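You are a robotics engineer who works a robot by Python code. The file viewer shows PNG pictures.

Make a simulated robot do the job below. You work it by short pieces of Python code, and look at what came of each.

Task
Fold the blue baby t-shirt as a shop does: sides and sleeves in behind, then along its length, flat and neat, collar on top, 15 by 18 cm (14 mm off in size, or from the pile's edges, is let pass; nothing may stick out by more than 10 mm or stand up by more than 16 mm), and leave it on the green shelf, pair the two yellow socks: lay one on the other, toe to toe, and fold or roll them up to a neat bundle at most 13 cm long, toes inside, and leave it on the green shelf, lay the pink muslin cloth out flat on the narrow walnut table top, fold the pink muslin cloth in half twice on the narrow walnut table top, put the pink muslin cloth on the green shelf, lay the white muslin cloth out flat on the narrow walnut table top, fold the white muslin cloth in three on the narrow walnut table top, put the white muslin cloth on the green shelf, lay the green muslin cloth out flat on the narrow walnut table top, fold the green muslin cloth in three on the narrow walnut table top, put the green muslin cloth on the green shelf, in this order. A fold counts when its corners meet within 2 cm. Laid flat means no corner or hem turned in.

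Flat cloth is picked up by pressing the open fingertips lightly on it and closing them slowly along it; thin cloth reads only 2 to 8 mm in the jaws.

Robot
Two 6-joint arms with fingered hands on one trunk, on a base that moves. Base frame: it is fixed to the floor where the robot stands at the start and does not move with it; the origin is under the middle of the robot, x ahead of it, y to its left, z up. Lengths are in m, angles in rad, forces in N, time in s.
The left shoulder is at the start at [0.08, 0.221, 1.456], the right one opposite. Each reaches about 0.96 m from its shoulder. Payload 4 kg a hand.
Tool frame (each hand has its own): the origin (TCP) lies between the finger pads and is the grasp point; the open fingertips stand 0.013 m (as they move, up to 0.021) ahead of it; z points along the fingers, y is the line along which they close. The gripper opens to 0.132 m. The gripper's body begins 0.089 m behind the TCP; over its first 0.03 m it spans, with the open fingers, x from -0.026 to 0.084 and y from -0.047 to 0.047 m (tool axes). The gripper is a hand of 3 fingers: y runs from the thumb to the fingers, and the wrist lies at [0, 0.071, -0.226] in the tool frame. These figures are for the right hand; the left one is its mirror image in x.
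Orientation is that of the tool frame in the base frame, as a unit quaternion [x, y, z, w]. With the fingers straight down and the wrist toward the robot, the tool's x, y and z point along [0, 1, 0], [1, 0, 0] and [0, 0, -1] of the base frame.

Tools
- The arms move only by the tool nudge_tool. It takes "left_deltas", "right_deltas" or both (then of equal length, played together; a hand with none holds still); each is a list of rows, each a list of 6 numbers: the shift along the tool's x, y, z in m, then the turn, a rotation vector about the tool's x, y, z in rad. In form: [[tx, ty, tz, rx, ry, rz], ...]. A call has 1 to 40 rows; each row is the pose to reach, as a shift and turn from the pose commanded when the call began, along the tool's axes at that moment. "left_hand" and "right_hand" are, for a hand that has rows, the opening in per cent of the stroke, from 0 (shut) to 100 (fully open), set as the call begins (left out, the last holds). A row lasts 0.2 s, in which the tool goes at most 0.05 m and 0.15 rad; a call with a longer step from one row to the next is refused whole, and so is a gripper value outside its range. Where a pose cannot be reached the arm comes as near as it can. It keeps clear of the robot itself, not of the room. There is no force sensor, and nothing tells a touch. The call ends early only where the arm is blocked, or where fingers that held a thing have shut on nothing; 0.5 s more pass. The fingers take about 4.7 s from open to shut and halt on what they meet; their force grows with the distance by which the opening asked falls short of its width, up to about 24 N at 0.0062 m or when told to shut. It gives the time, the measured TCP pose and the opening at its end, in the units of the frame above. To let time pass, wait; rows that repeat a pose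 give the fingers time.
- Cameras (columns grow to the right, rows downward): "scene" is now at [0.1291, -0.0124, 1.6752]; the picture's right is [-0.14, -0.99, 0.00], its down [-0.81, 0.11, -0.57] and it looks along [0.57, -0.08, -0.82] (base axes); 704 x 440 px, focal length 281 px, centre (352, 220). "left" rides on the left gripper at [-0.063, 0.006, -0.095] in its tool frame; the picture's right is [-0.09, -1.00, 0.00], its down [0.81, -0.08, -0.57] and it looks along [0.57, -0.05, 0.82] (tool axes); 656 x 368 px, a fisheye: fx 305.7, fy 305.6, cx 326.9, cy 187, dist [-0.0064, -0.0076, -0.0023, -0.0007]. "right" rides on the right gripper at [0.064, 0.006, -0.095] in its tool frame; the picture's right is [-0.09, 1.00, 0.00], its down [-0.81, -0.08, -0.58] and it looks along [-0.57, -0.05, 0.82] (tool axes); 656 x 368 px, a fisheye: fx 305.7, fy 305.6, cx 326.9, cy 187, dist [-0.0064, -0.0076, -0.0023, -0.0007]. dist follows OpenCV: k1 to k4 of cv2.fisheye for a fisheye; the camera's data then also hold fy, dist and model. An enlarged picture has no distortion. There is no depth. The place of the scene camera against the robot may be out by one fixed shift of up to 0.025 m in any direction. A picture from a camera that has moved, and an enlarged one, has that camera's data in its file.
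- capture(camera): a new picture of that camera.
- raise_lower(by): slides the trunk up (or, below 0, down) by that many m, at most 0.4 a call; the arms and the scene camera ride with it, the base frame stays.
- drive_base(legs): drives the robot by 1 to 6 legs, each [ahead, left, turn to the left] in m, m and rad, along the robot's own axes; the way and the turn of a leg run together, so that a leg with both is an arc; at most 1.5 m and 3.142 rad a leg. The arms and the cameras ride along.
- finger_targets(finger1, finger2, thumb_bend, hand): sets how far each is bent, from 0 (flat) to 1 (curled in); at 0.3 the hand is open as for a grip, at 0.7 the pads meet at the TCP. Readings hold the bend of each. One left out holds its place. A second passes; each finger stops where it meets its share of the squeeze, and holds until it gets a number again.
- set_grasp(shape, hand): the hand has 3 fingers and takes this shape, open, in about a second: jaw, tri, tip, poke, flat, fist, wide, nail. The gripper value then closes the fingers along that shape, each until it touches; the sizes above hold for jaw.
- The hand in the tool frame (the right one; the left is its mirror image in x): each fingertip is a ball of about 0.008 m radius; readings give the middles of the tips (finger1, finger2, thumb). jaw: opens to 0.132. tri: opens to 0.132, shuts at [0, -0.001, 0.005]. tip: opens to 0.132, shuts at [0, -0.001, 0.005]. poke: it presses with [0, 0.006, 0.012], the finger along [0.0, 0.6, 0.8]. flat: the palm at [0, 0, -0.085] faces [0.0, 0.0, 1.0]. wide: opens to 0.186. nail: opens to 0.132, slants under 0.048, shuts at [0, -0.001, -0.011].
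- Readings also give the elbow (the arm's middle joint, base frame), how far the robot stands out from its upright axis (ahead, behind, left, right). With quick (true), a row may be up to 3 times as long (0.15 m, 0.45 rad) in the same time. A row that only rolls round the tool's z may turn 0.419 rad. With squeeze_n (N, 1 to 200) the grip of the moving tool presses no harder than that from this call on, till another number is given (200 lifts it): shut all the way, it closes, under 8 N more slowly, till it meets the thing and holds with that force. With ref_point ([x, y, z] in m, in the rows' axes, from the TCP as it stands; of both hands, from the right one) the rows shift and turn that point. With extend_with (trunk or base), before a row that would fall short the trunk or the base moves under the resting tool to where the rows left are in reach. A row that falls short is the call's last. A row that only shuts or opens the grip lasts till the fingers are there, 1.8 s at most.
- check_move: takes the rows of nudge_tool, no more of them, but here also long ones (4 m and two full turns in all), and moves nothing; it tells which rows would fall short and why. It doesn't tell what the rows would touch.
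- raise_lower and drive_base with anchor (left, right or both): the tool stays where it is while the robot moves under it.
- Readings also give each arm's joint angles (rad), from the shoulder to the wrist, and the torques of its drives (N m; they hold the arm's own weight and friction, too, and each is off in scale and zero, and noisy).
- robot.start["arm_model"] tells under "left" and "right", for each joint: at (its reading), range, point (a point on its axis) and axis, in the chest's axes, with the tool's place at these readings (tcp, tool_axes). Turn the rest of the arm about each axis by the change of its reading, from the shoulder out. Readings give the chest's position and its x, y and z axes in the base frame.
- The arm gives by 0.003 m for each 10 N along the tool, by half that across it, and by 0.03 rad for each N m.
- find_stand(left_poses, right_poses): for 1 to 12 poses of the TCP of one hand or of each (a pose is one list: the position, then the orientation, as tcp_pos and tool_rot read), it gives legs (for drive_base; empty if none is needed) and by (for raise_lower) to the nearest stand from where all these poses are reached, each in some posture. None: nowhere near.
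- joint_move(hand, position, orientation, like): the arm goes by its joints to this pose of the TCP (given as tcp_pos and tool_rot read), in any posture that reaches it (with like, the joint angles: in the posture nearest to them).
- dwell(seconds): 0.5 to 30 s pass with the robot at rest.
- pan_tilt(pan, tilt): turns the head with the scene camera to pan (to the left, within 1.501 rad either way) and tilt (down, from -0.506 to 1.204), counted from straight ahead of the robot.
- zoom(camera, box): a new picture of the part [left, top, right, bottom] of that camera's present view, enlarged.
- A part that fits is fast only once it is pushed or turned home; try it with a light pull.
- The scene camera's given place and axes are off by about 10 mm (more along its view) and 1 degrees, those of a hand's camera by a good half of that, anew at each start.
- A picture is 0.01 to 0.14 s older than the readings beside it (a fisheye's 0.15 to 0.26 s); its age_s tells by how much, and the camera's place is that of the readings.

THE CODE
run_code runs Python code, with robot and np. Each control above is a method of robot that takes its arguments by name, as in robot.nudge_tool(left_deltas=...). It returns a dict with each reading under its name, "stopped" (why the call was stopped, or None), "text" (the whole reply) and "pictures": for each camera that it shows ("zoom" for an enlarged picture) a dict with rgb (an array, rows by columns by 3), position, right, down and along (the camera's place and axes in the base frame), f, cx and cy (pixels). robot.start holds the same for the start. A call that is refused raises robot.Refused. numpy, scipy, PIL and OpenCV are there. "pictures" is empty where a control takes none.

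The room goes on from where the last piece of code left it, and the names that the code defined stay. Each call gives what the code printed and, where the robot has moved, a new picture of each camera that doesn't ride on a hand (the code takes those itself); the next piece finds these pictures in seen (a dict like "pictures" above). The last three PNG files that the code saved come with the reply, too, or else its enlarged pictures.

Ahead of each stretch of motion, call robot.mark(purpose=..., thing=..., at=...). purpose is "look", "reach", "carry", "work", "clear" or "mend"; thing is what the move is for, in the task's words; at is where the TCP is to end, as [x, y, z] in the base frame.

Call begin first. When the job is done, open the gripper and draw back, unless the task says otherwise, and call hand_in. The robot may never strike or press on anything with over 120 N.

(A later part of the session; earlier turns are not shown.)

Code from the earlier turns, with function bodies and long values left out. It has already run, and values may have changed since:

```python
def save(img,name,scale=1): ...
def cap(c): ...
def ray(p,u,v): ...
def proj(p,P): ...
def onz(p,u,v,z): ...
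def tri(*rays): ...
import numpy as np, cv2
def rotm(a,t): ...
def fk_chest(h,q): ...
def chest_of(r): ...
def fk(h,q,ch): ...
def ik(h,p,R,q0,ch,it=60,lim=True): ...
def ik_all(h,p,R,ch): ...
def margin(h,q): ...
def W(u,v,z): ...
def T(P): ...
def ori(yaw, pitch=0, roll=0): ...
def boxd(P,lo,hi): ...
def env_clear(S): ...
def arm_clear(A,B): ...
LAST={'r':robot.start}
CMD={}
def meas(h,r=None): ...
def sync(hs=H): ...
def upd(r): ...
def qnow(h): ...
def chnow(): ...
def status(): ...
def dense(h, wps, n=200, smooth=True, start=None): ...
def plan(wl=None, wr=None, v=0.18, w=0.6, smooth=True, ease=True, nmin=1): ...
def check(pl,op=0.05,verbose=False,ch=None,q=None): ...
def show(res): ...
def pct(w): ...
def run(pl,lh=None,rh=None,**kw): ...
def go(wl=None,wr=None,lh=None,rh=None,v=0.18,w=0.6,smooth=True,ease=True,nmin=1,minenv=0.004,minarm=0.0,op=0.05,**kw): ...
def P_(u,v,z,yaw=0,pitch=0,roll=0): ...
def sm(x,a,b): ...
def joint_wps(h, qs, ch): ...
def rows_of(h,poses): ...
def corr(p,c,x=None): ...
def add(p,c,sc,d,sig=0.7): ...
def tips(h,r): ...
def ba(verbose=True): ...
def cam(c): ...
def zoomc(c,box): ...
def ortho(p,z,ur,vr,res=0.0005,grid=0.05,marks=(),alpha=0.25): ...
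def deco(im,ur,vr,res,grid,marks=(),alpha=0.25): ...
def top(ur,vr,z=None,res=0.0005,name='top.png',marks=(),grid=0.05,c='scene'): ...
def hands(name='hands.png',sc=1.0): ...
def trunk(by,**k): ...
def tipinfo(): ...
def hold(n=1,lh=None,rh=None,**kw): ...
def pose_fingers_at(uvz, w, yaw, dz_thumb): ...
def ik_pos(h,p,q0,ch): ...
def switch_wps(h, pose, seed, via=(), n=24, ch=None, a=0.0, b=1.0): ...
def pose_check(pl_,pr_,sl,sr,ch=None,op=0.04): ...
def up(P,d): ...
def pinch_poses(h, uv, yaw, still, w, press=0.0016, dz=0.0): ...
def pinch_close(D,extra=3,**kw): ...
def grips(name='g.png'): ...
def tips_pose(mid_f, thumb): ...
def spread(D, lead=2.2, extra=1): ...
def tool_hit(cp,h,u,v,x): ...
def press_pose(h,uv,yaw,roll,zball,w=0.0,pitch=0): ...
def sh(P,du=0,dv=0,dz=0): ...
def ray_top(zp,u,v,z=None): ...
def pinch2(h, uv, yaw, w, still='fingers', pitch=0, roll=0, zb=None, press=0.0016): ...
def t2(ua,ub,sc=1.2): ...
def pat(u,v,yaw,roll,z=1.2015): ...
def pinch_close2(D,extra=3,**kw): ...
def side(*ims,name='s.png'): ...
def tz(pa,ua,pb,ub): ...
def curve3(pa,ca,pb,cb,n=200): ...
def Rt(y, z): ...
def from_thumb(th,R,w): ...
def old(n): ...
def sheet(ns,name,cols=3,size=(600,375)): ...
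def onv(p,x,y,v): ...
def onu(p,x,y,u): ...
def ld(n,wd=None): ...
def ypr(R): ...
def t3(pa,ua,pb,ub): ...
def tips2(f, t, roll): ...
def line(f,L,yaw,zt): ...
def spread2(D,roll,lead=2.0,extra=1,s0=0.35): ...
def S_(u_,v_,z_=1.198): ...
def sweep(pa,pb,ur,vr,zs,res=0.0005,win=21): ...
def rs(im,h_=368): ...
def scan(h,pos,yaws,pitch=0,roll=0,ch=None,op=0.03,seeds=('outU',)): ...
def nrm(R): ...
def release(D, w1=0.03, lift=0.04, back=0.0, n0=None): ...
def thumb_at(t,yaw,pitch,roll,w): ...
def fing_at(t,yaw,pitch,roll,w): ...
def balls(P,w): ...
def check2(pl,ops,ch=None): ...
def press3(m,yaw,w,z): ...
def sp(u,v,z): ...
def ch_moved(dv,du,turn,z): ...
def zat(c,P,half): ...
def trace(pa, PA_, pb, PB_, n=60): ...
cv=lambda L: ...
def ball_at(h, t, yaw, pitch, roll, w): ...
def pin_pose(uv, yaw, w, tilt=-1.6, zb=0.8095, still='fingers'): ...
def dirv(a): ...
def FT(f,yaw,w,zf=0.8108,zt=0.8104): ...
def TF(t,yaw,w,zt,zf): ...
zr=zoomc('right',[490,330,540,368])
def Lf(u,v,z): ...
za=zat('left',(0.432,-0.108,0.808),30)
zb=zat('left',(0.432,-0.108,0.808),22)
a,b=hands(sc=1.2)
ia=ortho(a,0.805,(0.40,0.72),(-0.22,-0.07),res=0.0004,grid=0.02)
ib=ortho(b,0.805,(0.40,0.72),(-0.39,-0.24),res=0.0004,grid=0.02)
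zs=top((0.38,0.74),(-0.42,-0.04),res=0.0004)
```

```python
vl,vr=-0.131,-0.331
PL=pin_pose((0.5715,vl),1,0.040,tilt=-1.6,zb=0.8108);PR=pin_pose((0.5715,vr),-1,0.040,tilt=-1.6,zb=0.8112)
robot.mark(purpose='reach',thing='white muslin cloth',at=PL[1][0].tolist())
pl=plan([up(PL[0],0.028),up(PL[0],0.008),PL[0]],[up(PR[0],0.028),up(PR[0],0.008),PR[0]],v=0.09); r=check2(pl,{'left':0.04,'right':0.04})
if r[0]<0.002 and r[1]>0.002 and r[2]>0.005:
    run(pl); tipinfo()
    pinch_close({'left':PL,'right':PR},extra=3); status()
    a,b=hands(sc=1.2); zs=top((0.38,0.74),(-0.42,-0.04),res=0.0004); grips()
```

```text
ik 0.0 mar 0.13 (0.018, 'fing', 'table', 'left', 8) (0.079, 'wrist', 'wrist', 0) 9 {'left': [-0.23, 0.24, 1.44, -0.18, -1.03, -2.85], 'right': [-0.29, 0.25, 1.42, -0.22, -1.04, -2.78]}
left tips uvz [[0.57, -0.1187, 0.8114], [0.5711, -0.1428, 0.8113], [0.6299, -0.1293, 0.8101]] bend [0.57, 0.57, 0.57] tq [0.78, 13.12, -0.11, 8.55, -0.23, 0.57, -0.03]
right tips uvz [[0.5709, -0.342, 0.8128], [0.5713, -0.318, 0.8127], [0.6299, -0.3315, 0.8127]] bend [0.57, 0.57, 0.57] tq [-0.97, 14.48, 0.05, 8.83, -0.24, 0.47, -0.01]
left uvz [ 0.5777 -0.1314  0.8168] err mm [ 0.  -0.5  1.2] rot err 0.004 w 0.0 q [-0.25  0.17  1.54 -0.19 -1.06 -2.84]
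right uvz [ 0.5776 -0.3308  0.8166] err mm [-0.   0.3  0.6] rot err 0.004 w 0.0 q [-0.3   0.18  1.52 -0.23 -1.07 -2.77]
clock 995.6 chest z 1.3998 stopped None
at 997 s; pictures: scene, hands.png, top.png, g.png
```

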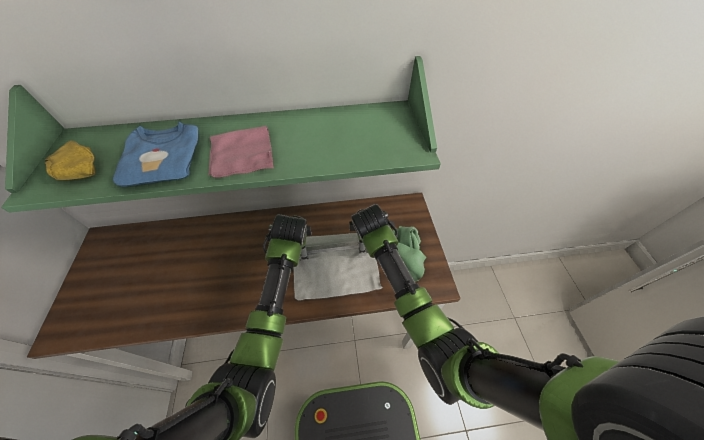

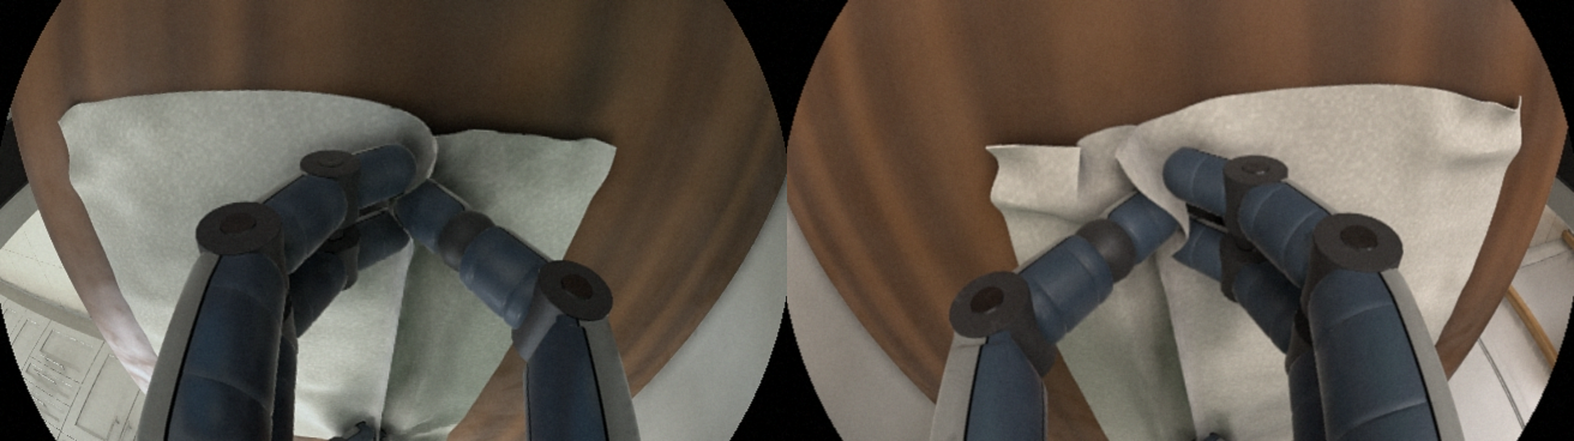

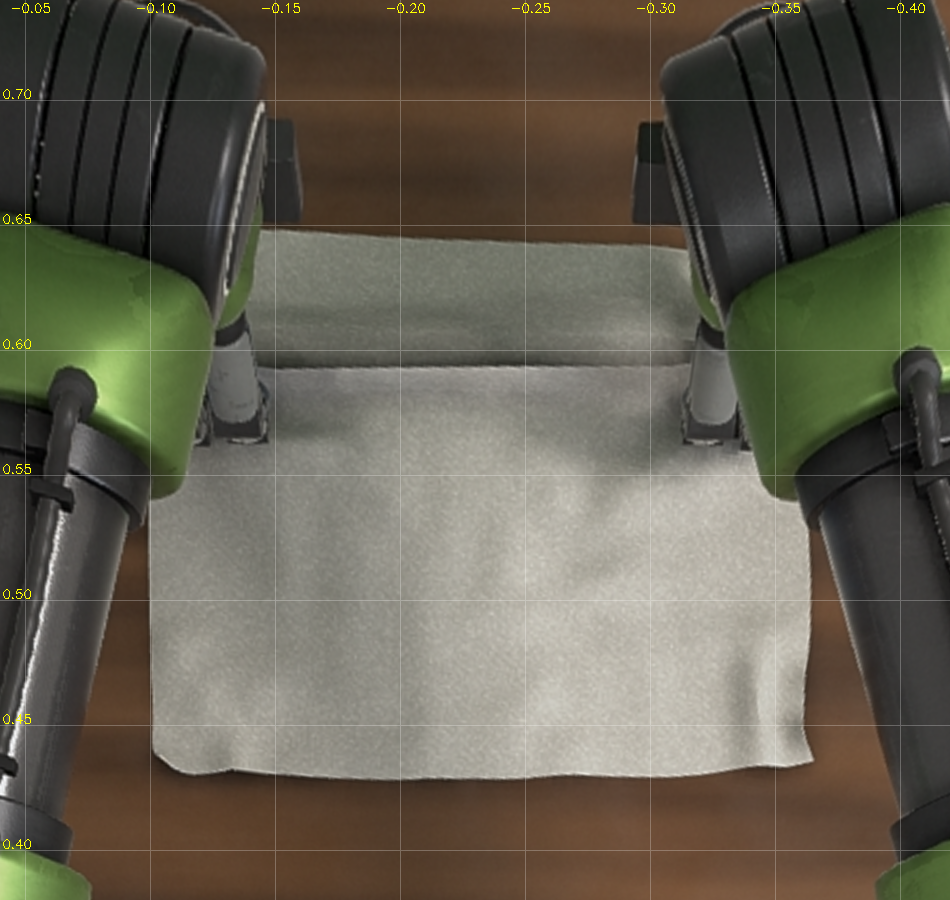

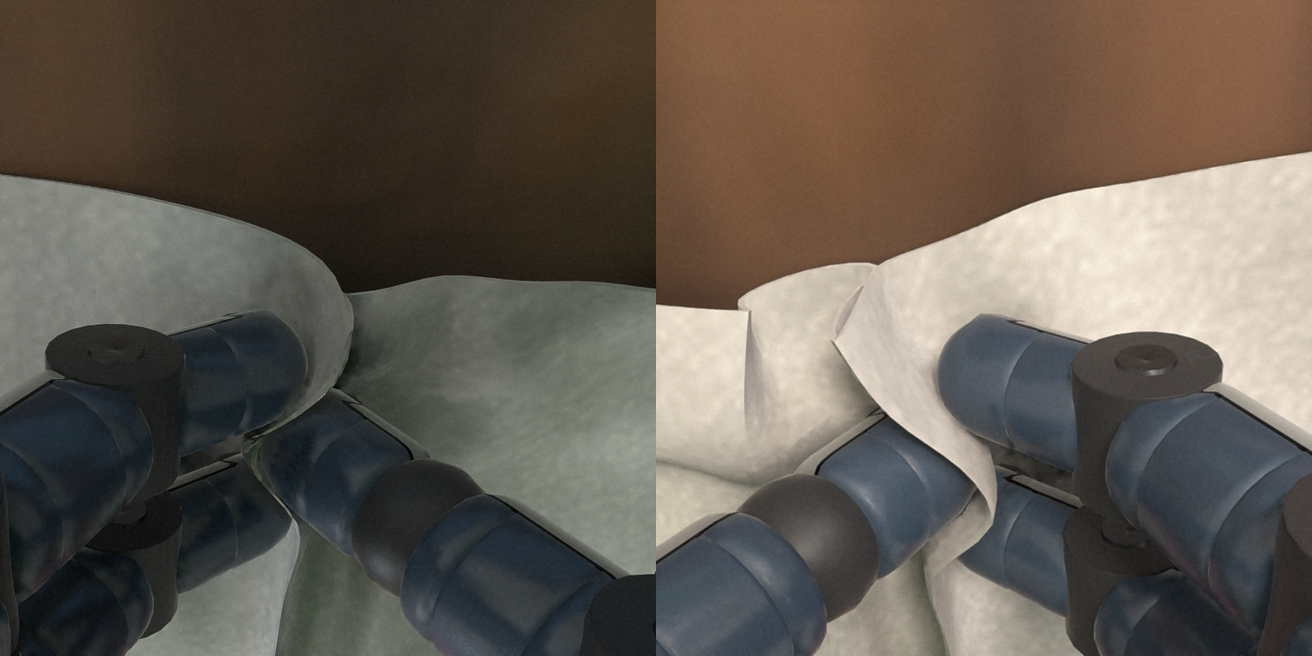

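```python
vl,vr=-0.1325,-0.3295
pts=[(0.568,0.843,0),(0.547,0.863,2),(0.517,0.871,10),(0.487,0.866,23),(0.465,0.852,35),(0.455,0.839,43)]
robot.mark(purpose='work',thing='white muslin cloth',at=W(0.449,vl,0.828).tolist())
wl=[P_(u,vl,z,1,p) for u,z,p in pts];wr=[P_(u,vr,z,-1,p) for u,z,p in pts]
pl=plan(wl,wr,v=0.06,w=0.4); r=check2(pl,{'left':0.0,'right':0.0})
print(check2({'left':[wl[-1],P_(0.449,vl,0.828,1,48),P_(0.41,vl,0.832,1,48)],'right':[wr[-1],P_(0.449,vr,0.828,-1,48),P_(0.41,vr,0.832,-1,48)]},{'left':0.016,'right':0.016}))
if r[0]<0.002 and r[1]>0.002 and r[2]>0.005:
    run(pl); status()
    a,b=hands(sc=1.2); zs=top((0.36,0.60),(-0.42,-0.04),res=0.0003,grid=0.02)
```

```text
ik 0.0 mar 0.16 (0.021, 'fing', 'table', 'left', 0) (0.087, 'wrist', 'wrist', 3) 17 {'left': [-0.57, -0.45, 1.87, -1.58, -0.58, -1.46], 'right': [-0.68, -0.41, 1.84, -1.55, -0.69, -1.49]}
ik 0.0 mar 0.61 (0.002, 'fing', 'table', 'left', 1) (0.096, 'wrist', 'wrist', 1) 3 {'left': [-0.76, -0.54, 1.84, -1.8, -0.79, -1.21], 'right': [-0.88, -0.49, 1.81, -1.72, -0.91, -1.27]}
(np.float64(3.1033474305288027e-07), 0.002, 0.096)
left uvz [ 0.4549 -0.1326  0.839 ] err mm [-0.1 -0.1  0. ] rot err 0.001 w 0.0 q [-0.58 -0.46  1.87 -1.58 -0.58 -1.46]
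right uvz [ 0.4548 -0.3297  0.8393] err mm [-0.2 -0.2  0.3] rot err 0.003 w 0.0 q [-0.69 -0.42  1.85 -1.55 -0.7  -1.48]
clock 1001.8 chest z 1.3998 stopped None
at 1003 s; pictures: scene, hands.png, top.png
```

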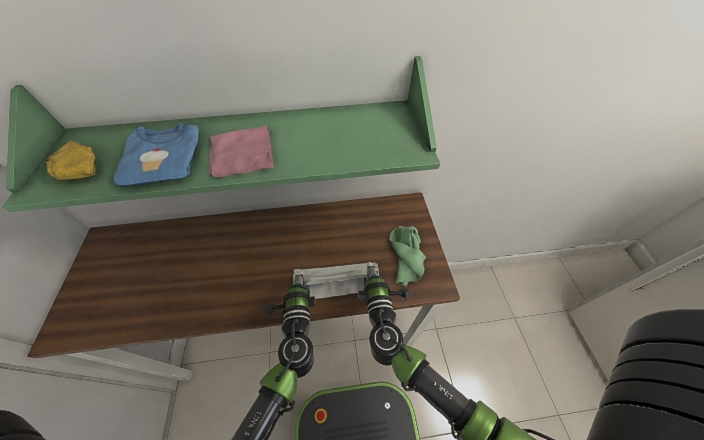

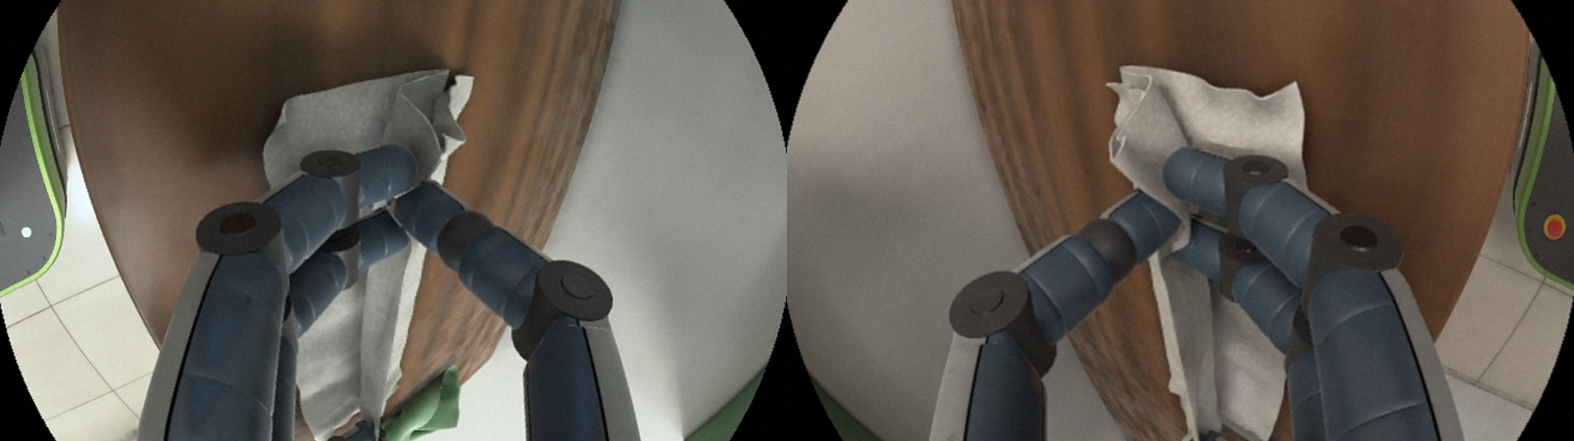

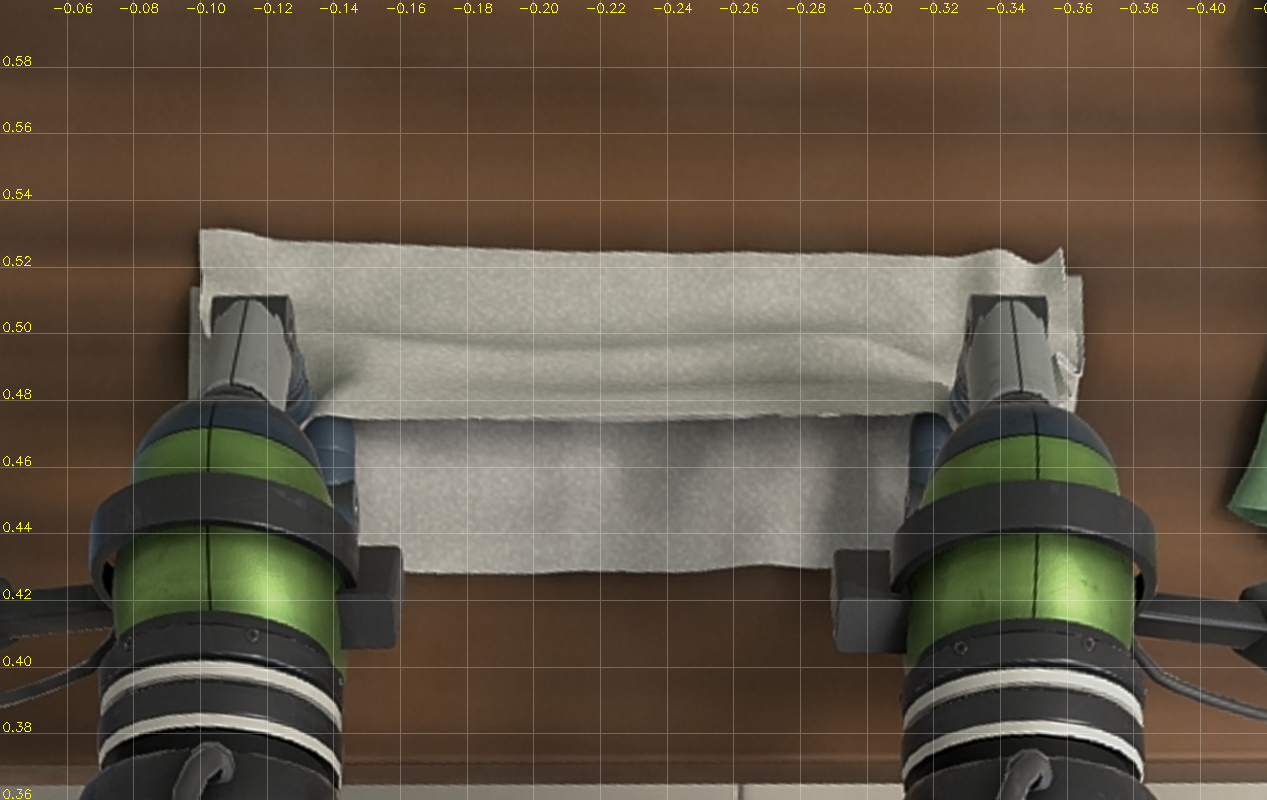

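```python
wl=[P_(0.442,vl,0.832,1,43),P_(0.433,vl,0.825,1,43)];wr=[P_(0.442,vr,0.832,-1,43),P_(0.433,vr,0.825,-1,43)]
pl=plan(wl,wr,v=0.04,w=0.4); r=check2(pl,{'left':0.0,'right':0.0})
if r[0]<0.002 and r[1]>0.002 and r[2]>0.005:
    run(pl); status()
    a,b=hands(sc=1.2); zs=top((0.36,0.60),(-0.42,-0.04),res=0.0003,grid=0.02)
    za=zoomc('left',[230,30,450,200]);zb=zoomc('right',[210,30,430,200]); side(np.clip(za['rgb']*1.3,0,255).astype(np.uint8),zb['rgb'],name='g.png')
```

```text
ik 0.0 mar 0.67 (0.007, 'fing', 'table', 'left', 5) (0.098, 'wrist', 'wrist', 3) 6 {'left': [-0.63, -0.48, 1.84, -1.65, -0.64, -1.37], 'right': [-0.75, -0.44, 1.82, -1.6, -0.76, -1.41]}
left uvz [ 0.4332 -0.1324  0.8252] err mm [0.2 0.1 0.2] rot err 0.001 w 0.0 q [-0.64 -0.49  1.85 -1.65 -0.64 -1.37]
right uvz [ 0.4333 -0.3297  0.825 ] err mm [ 0.3 -0.2  0. ] rot err 0.003 w 0.0 q [-0.75 -0.45  1.82 -1.6  -0.76 -1.4 ]
clock 1007.0 chest z 1.3998 stopped None
at 1009 s; pictures: scene, hands.png, top.png, g.png
```

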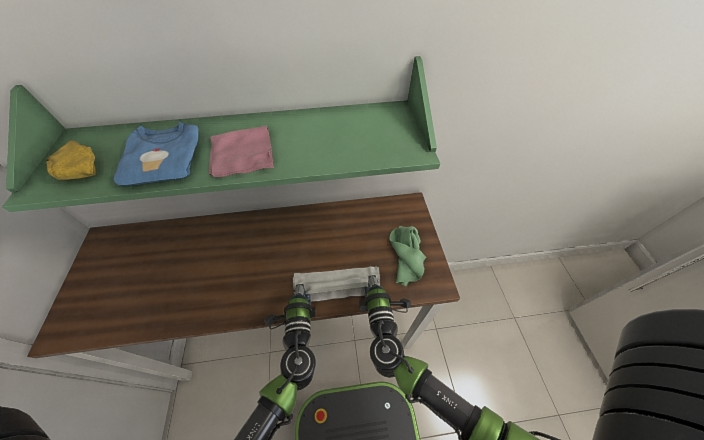

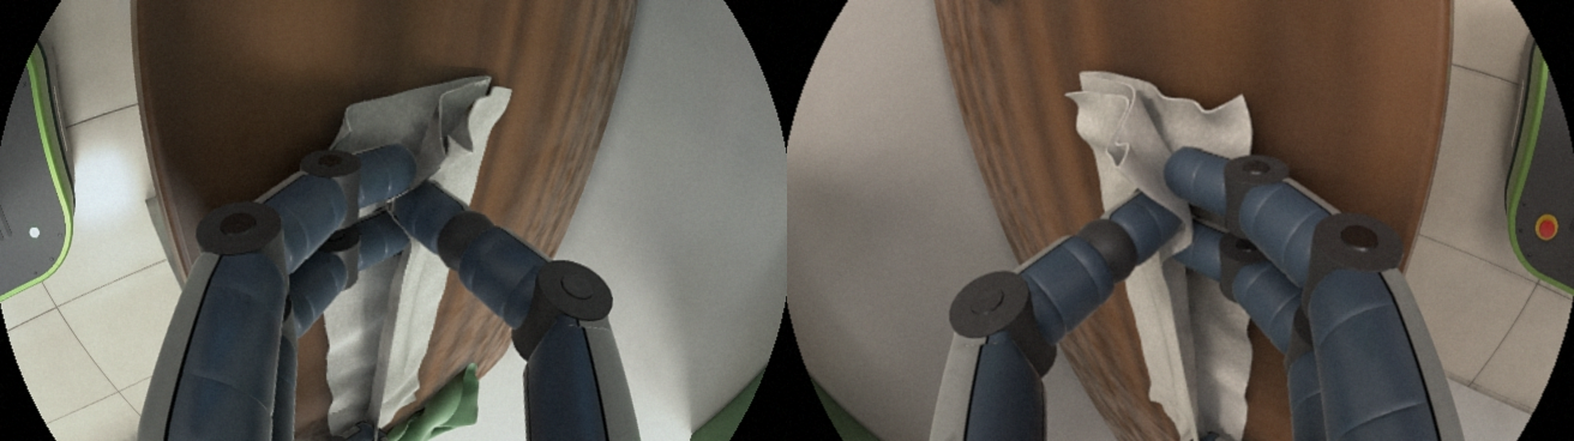

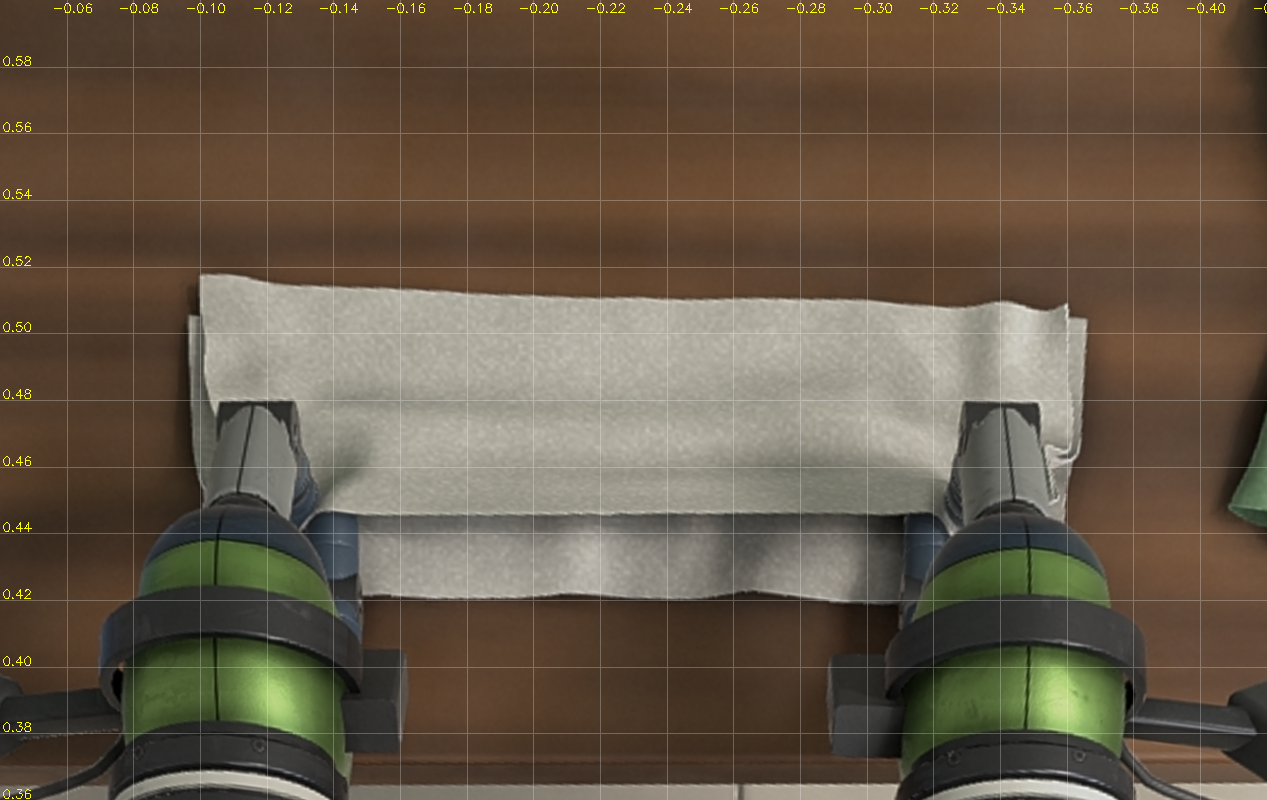

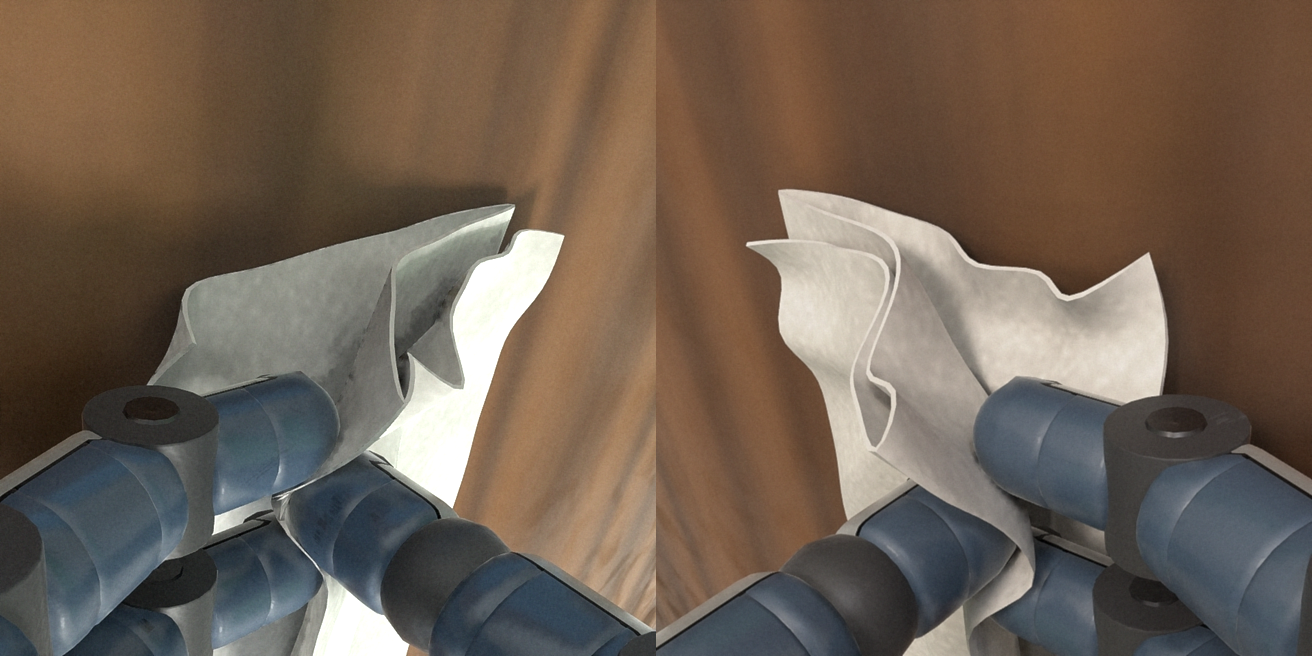

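```python
robot.mark(purpose='clear',thing='white muslin cloth',at=W(0.40,vl,0.875).tolist())
print(balls(CMD['left'],0.0))
def seq(v,yaw):
    return [fing_at((0.4305,v,0.8162),yaw,42,0,0.004),fing_at((0.428,v,0.8162),yaw,40,0,0.010),fing_at((0.423,v,0.816),yaw,36,0,0.014),fing_at((0.416,v,0.8155),yaw,31,0,0.014),
            fing_at((0.408,v,0.8148),yaw,25,0,0.014),fing_at((0.400,v,0.814),yaw,20,0,0.014),fing_at((0.392,v,0.814),yaw,17,0,0.014),fing_at((0.385,v,0.818),yaw,15,0,0.014),
            fing_at((0.382,v,0.832),yaw,13,0,0.014),fing_at((0.384,v,0.852),yaw,11,0,0.014),fing_at((0.388,v,0.864),yaw,10,0,0.014)]
pl={'left':seq(vl,1),'right':seq(vr,-1)}
for P in pl['left']:print(balls(P,0.014)[2])
r=check2(pl,{'left':0.014,'right':0.014})
if r[0]<0.002 and r[1]>0.001 and r[2]>0.005:
    run(pl,0.014,0.014); status()
    a,b=hands(sc=1.2); zs=top((0.36,0.60),(-0.42,-0.04),res=0.0003,grid=0.02)
```

```text
[[0.4307, -0.1446, 0.816], [0.4304, -0.1206, 0.8157], [0.4423, -0.1323, 0.8282]]
[0.4495, -0.132, 0.8347]
[0.45, -0.132, 0.8359]
[0.4479, -0.132, 0.8353]
[0.4425, -0.132, 0.8326]
[0.4361, -0.132, 0.829]
[0.4293, -0.132, 0.8257]
[0.4218, -0.132, 0.8242]
[0.4152, -0.132, 0.8271]
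[0.4125, -0.132, 0.8401]
[0.4147, -0.132, 0.859]
[0.4188, -0.132, 0.8705]
ik 0.0 mar 0.39 (0.005, 'fing', 'table', 'left', 0) (0.089, 'wrist', 'wrist', 10) 11 {'left': [-0.47, -0.37, 2.18, -0.42, -1.04, -2.59], 'right': [-0.57, -0.33, 2.15, -0.5, -1.1, -2.49]}
left uvz [ 0.4022 -0.1326  0.8717] err mm [-0.1 -0.4  0.1] rot err 0.003 w 0.0134 q [-0.48 -0.38  2.19 -0.43 -1.04 -2.58]
right uvz [ 0.4019 -0.3306  0.8713] err mm [-0.5 -0.8 -0.3] rot err 0.004 w 0.0147 q [-0.57 -0.34  2.16 -0.5  -1.09 -2.49]
clock 1011.5 chest z 1.3998 stopped None
at 1011 s; pictures: scene, hands.png, top.png
```

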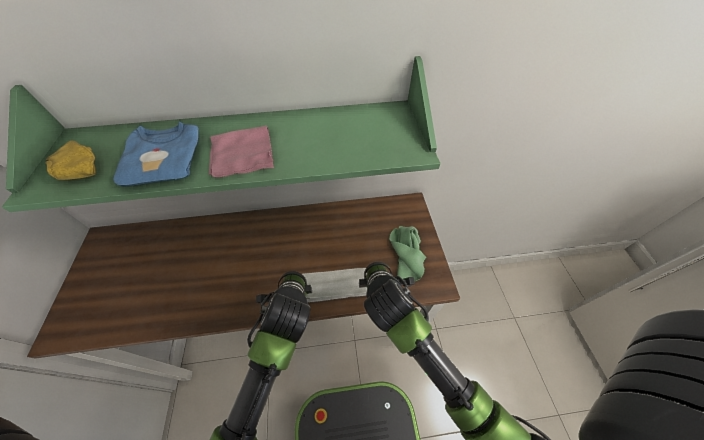

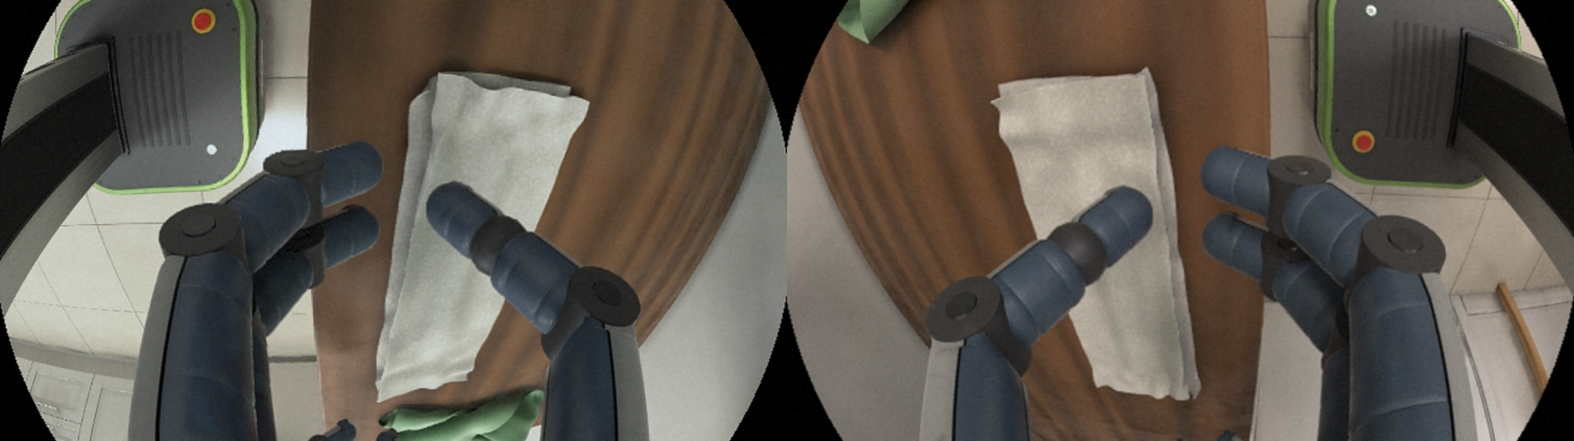

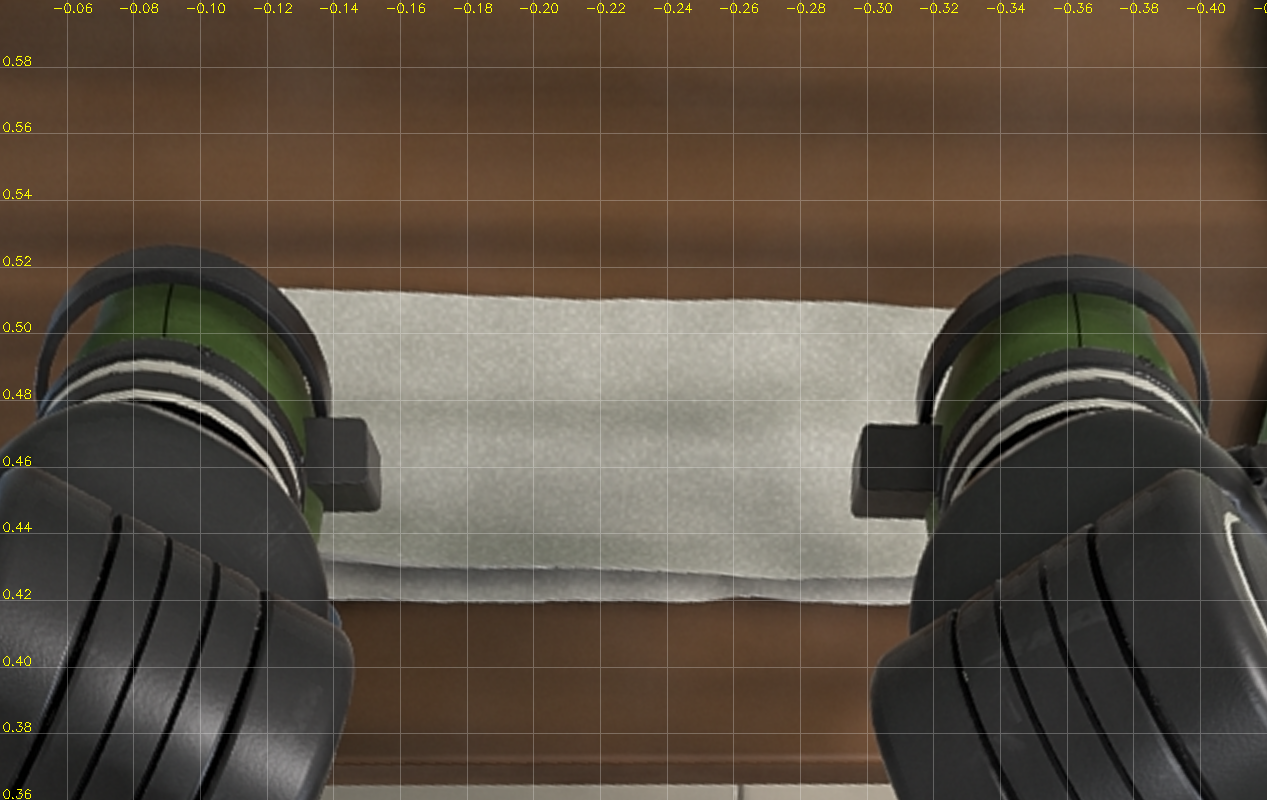

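```python
upd(robot.dwell(seconds=1.0))
LL=zoomc('left',[325,30,505,130]);RR=zoomc('right',[155,30,335,130])
RL=zoomc('right',[240,290,360,350]);LR=zoomc('left',[295,290,415,350])
br=lambda z,k=1.3:np.clip(z['rgb']*k,0,255).astype(np.uint8)
side(br(LL),br(RL,1.1),name='a.png');side(br(RR,1.0),br(LR),name='b.png')
print(LL['rgb'].shape,RL['rgb'].shape)
```

```text
(656, 656, 3) (656, 656, 3)
at 1012 s; pictures: scene, a.png, b.png
```

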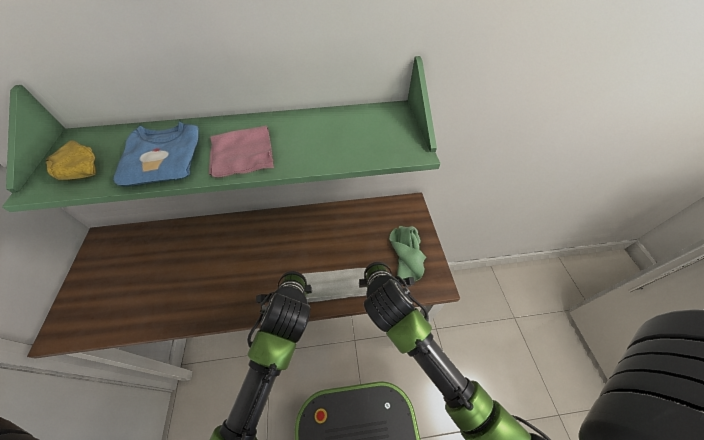

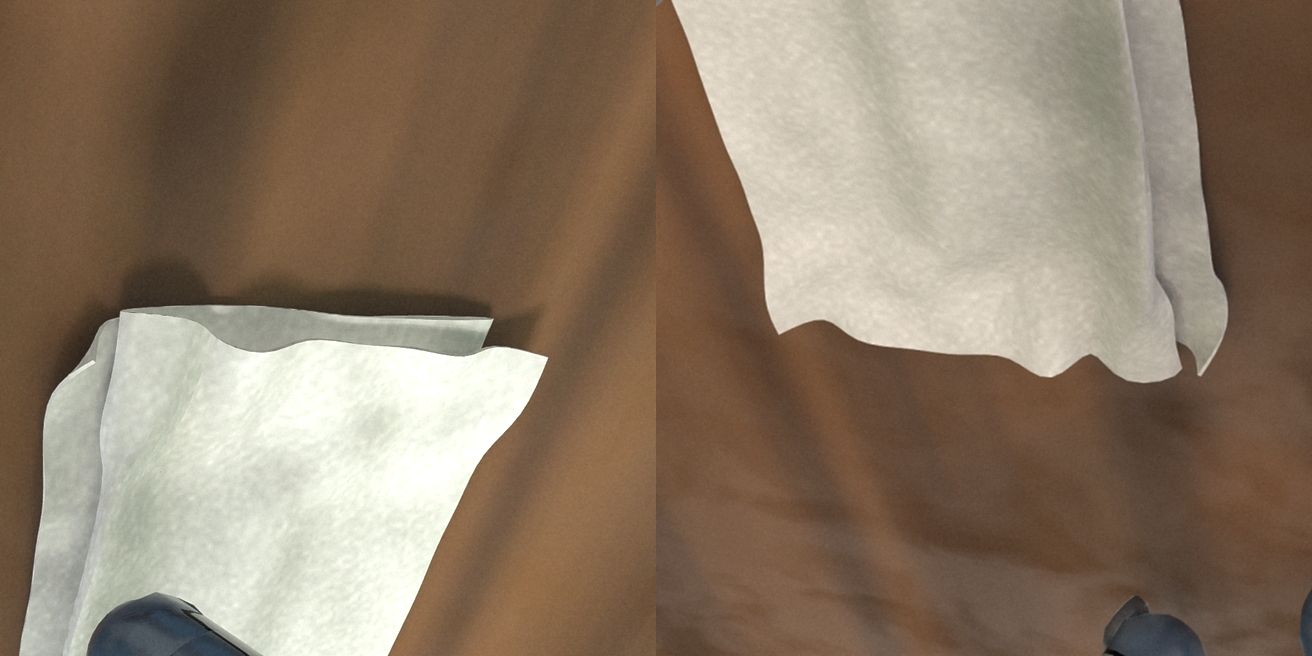

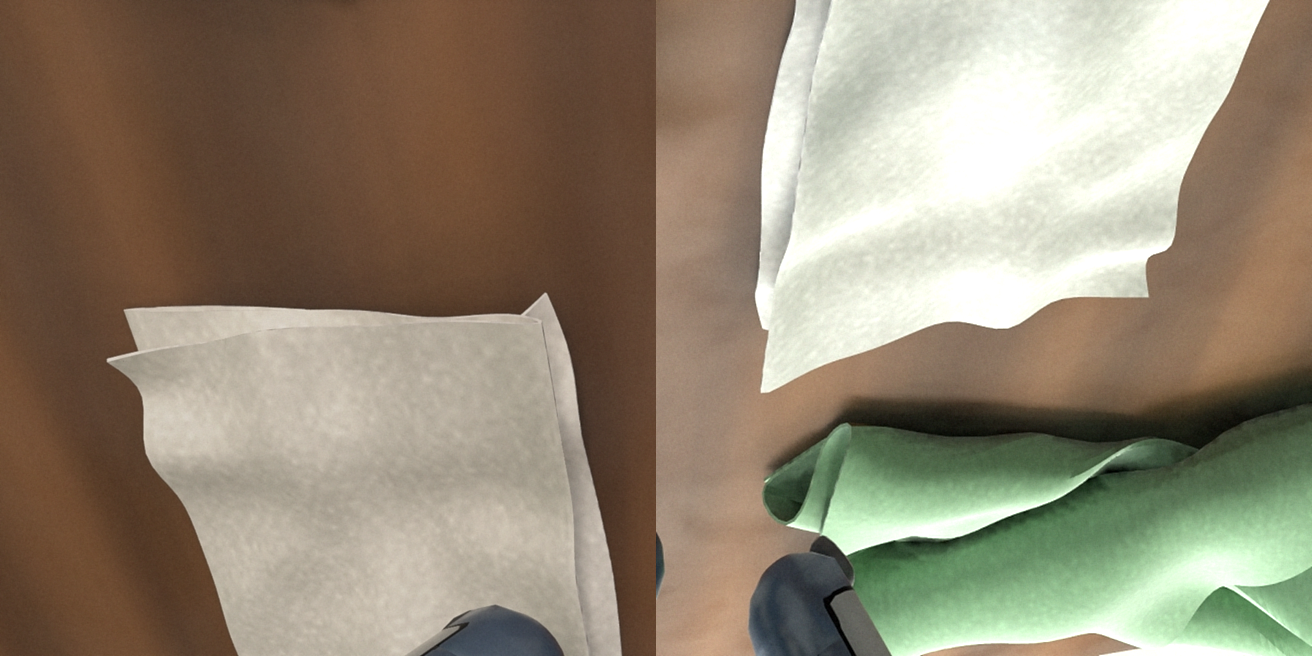

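```python
print('L far corner',t3(LL,(548,357),RL,(778-656,335)))
print('L near corner',t3(LL,(94,362),RL,(1200-656,377)))
print('L fold2 end',t3(LL,(121,311),RL,(1177-656,375)))
print('L fold1 end',T(onz(LL,493,319,0.808)))
print('R fold2 end',t3(RR,(541,320),LR,(763-656,392)))
print('R near corner',t3(RR,(546,293),LR,(764-656,328)))
print('R far corner',t3(RR,(107,359),LR,(1148-656,297)))
print('R fold1 end',T(onz(RR,124,309,0.807)))
```

```text
L far corner (array([ 0.5122, -0.102 ,  0.8121]), 0.8)
L near corner (array([ 0.4223, -0.108 ,  0.8138]), 0.7)
L fold2 end (array([ 0.4275, -0.1004,  0.8098]), 1.3)
L fold1 end [ 0.4995 -0.0968  0.808 ]
R fold2 end (array([ 0.4205, -0.3619,  0.8189]), 0.5)
R near corner (array([ 0.4228, -0.3632,  0.8053]), 0.6)
R far corner (array([ 0.5048, -0.3593,  0.8104]), 0.8)
R fold1 end [ 0.501  -0.3667  0.807 ]
at 1012 s; pictures: none, as the robot has not moved
```

```python
vl,vr=-0.146,-0.316
PL=pin_pose((0.4345,vl),0,0.044,tilt=-1.4,zb=0.8118,still='fingers');PR=pin_pose((0.4325,vr),0,0.044,tilt=-1.4,zb=0.8121,still='fingers')
robot.mark(purpose='reach',thing='white muslin cloth',at=PL[1][0].tolist())
pl=plan([up(PL[0],0.036),up(PL[0],0.012),PL[0]],[up(PR[0],0.036),up(PR[0],0.012),PR[0]],v=0.07); r=check2(pl,{'left':0.044,'right':0.044})
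if r[0]<0.002 and r[1]>0.002 and r[2]>0.005:
    run(pl,0.044,0.044); tipinfo(); a,b=hands(sc=1.2)
```

```text
ik 0.0 mar 0.23 (0.019, 'fing', 'table', 'left', 9) (0.063, 'wrist', 'wrist', 5) 10 {'left': [-0.36, -0.1, 1.84, -0.25, -1.11, -2.74], 'right': [-0.44, -0.08, 1.82, -0.3, -1.13, -2.66]}
left tips uvz [[0.4348, -0.1335, 0.8111], [0.4356, -0.1577, 0.8129], [0.4955, -0.1452, 0.8119]] bend [0.57, 0.57, 0.57] tq [0.55, 6.51, -0.25, 8.14, -0.27, 0.45, -0.07]
right tips uvz [[0.4332, -0.3285, 0.8135], [0.4331, -0.3038, 0.8122], [0.495, -0.3162, 0.8122]] bend [0.57, 0.57, 0.57] tq [-1.43, 7.28, -0.32, 7.45, -0.25, 0.3, -0.1]
at 1015 s; pictures: scene, hands.png
```

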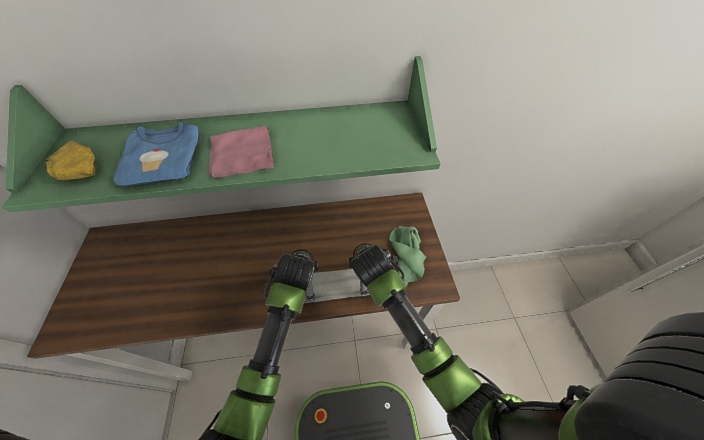

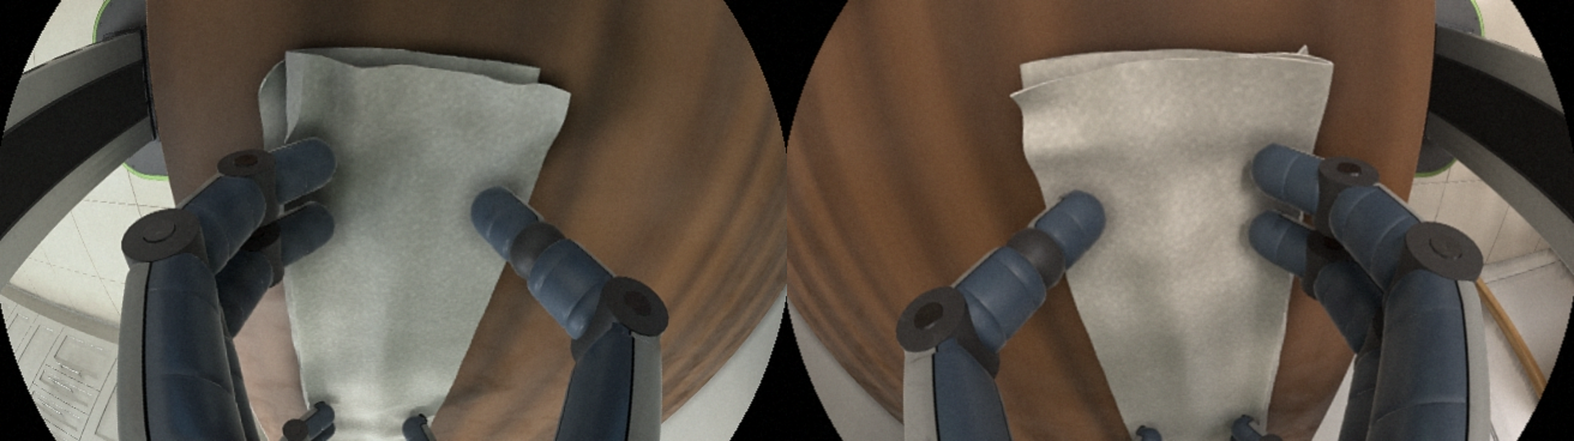

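```python
PL=pin_pose((0.4345,vl),0,0.044,tilt=-1.4,zb=0.8110);PR=pin_pose((0.4325,vr),0,0.044,tilt=-1.4,zb=0.8114)
pinch_close({'left':PL,'right':PR},extra=3); status(); print(LAST['r']['left_bend'],LAST['r']['right_bend'])
a,b=hands('h0.png',sc=1.2)
robot.mark(purpose='carry',thing='white muslin cloth',at=W(0.71,-0.195,1.197).tolist())
go([P_(0.44,vl-0.001,0.85,0)],[P_(0.439,vr+0.001,0.85,0)],v=0.05)
a,b=hands(sc=1.2); status()
LL=zoomc('left',[230,20,450,200]);RR=zoomc('right',[210,20,430,200]); side(br(LL),br(RR,1.0),name='g.png')
```

```text
left uvz [ 0.4413 -0.146   0.8171] err mm [ 0.6 -0.   1.2] rot err 0.004 w 0.0 q [-0.39 -0.16  1.91 -0.26 -1.12 -2.71]
right uvz [ 0.4392 -0.3159  0.8174] err mm [0.6 0.1 1.1] rot err 0.006 w 0.0 q [-0.47 -0.15  1.89 -0.32 -1.14 -2.62]
clock 1017.7 chest z 1.3998 stopped None
[0.72, 0.71, 0.7] [0.72, 0.71, 0.7]
left uvz [ 0.4404 -0.1465  0.8496] err mm [ 0.4  0.5 -0.4] rot err 0.0 w 0.0 q [-0.4  -0.17  2.   -0.27 -1.19 -2.72]
right uvz [ 0.439  -0.3154  0.8497] err mm [-0.  -0.4 -0.3] rot err 0.006 w 0.0 q [-0.48 -0.15  1.98 -0.33 -1.21 -2.64]
clock 1019.5 chest z 1.3998 stopped None
at 1020 s; pictures: scene, h0.png, hands.png, g.png
```

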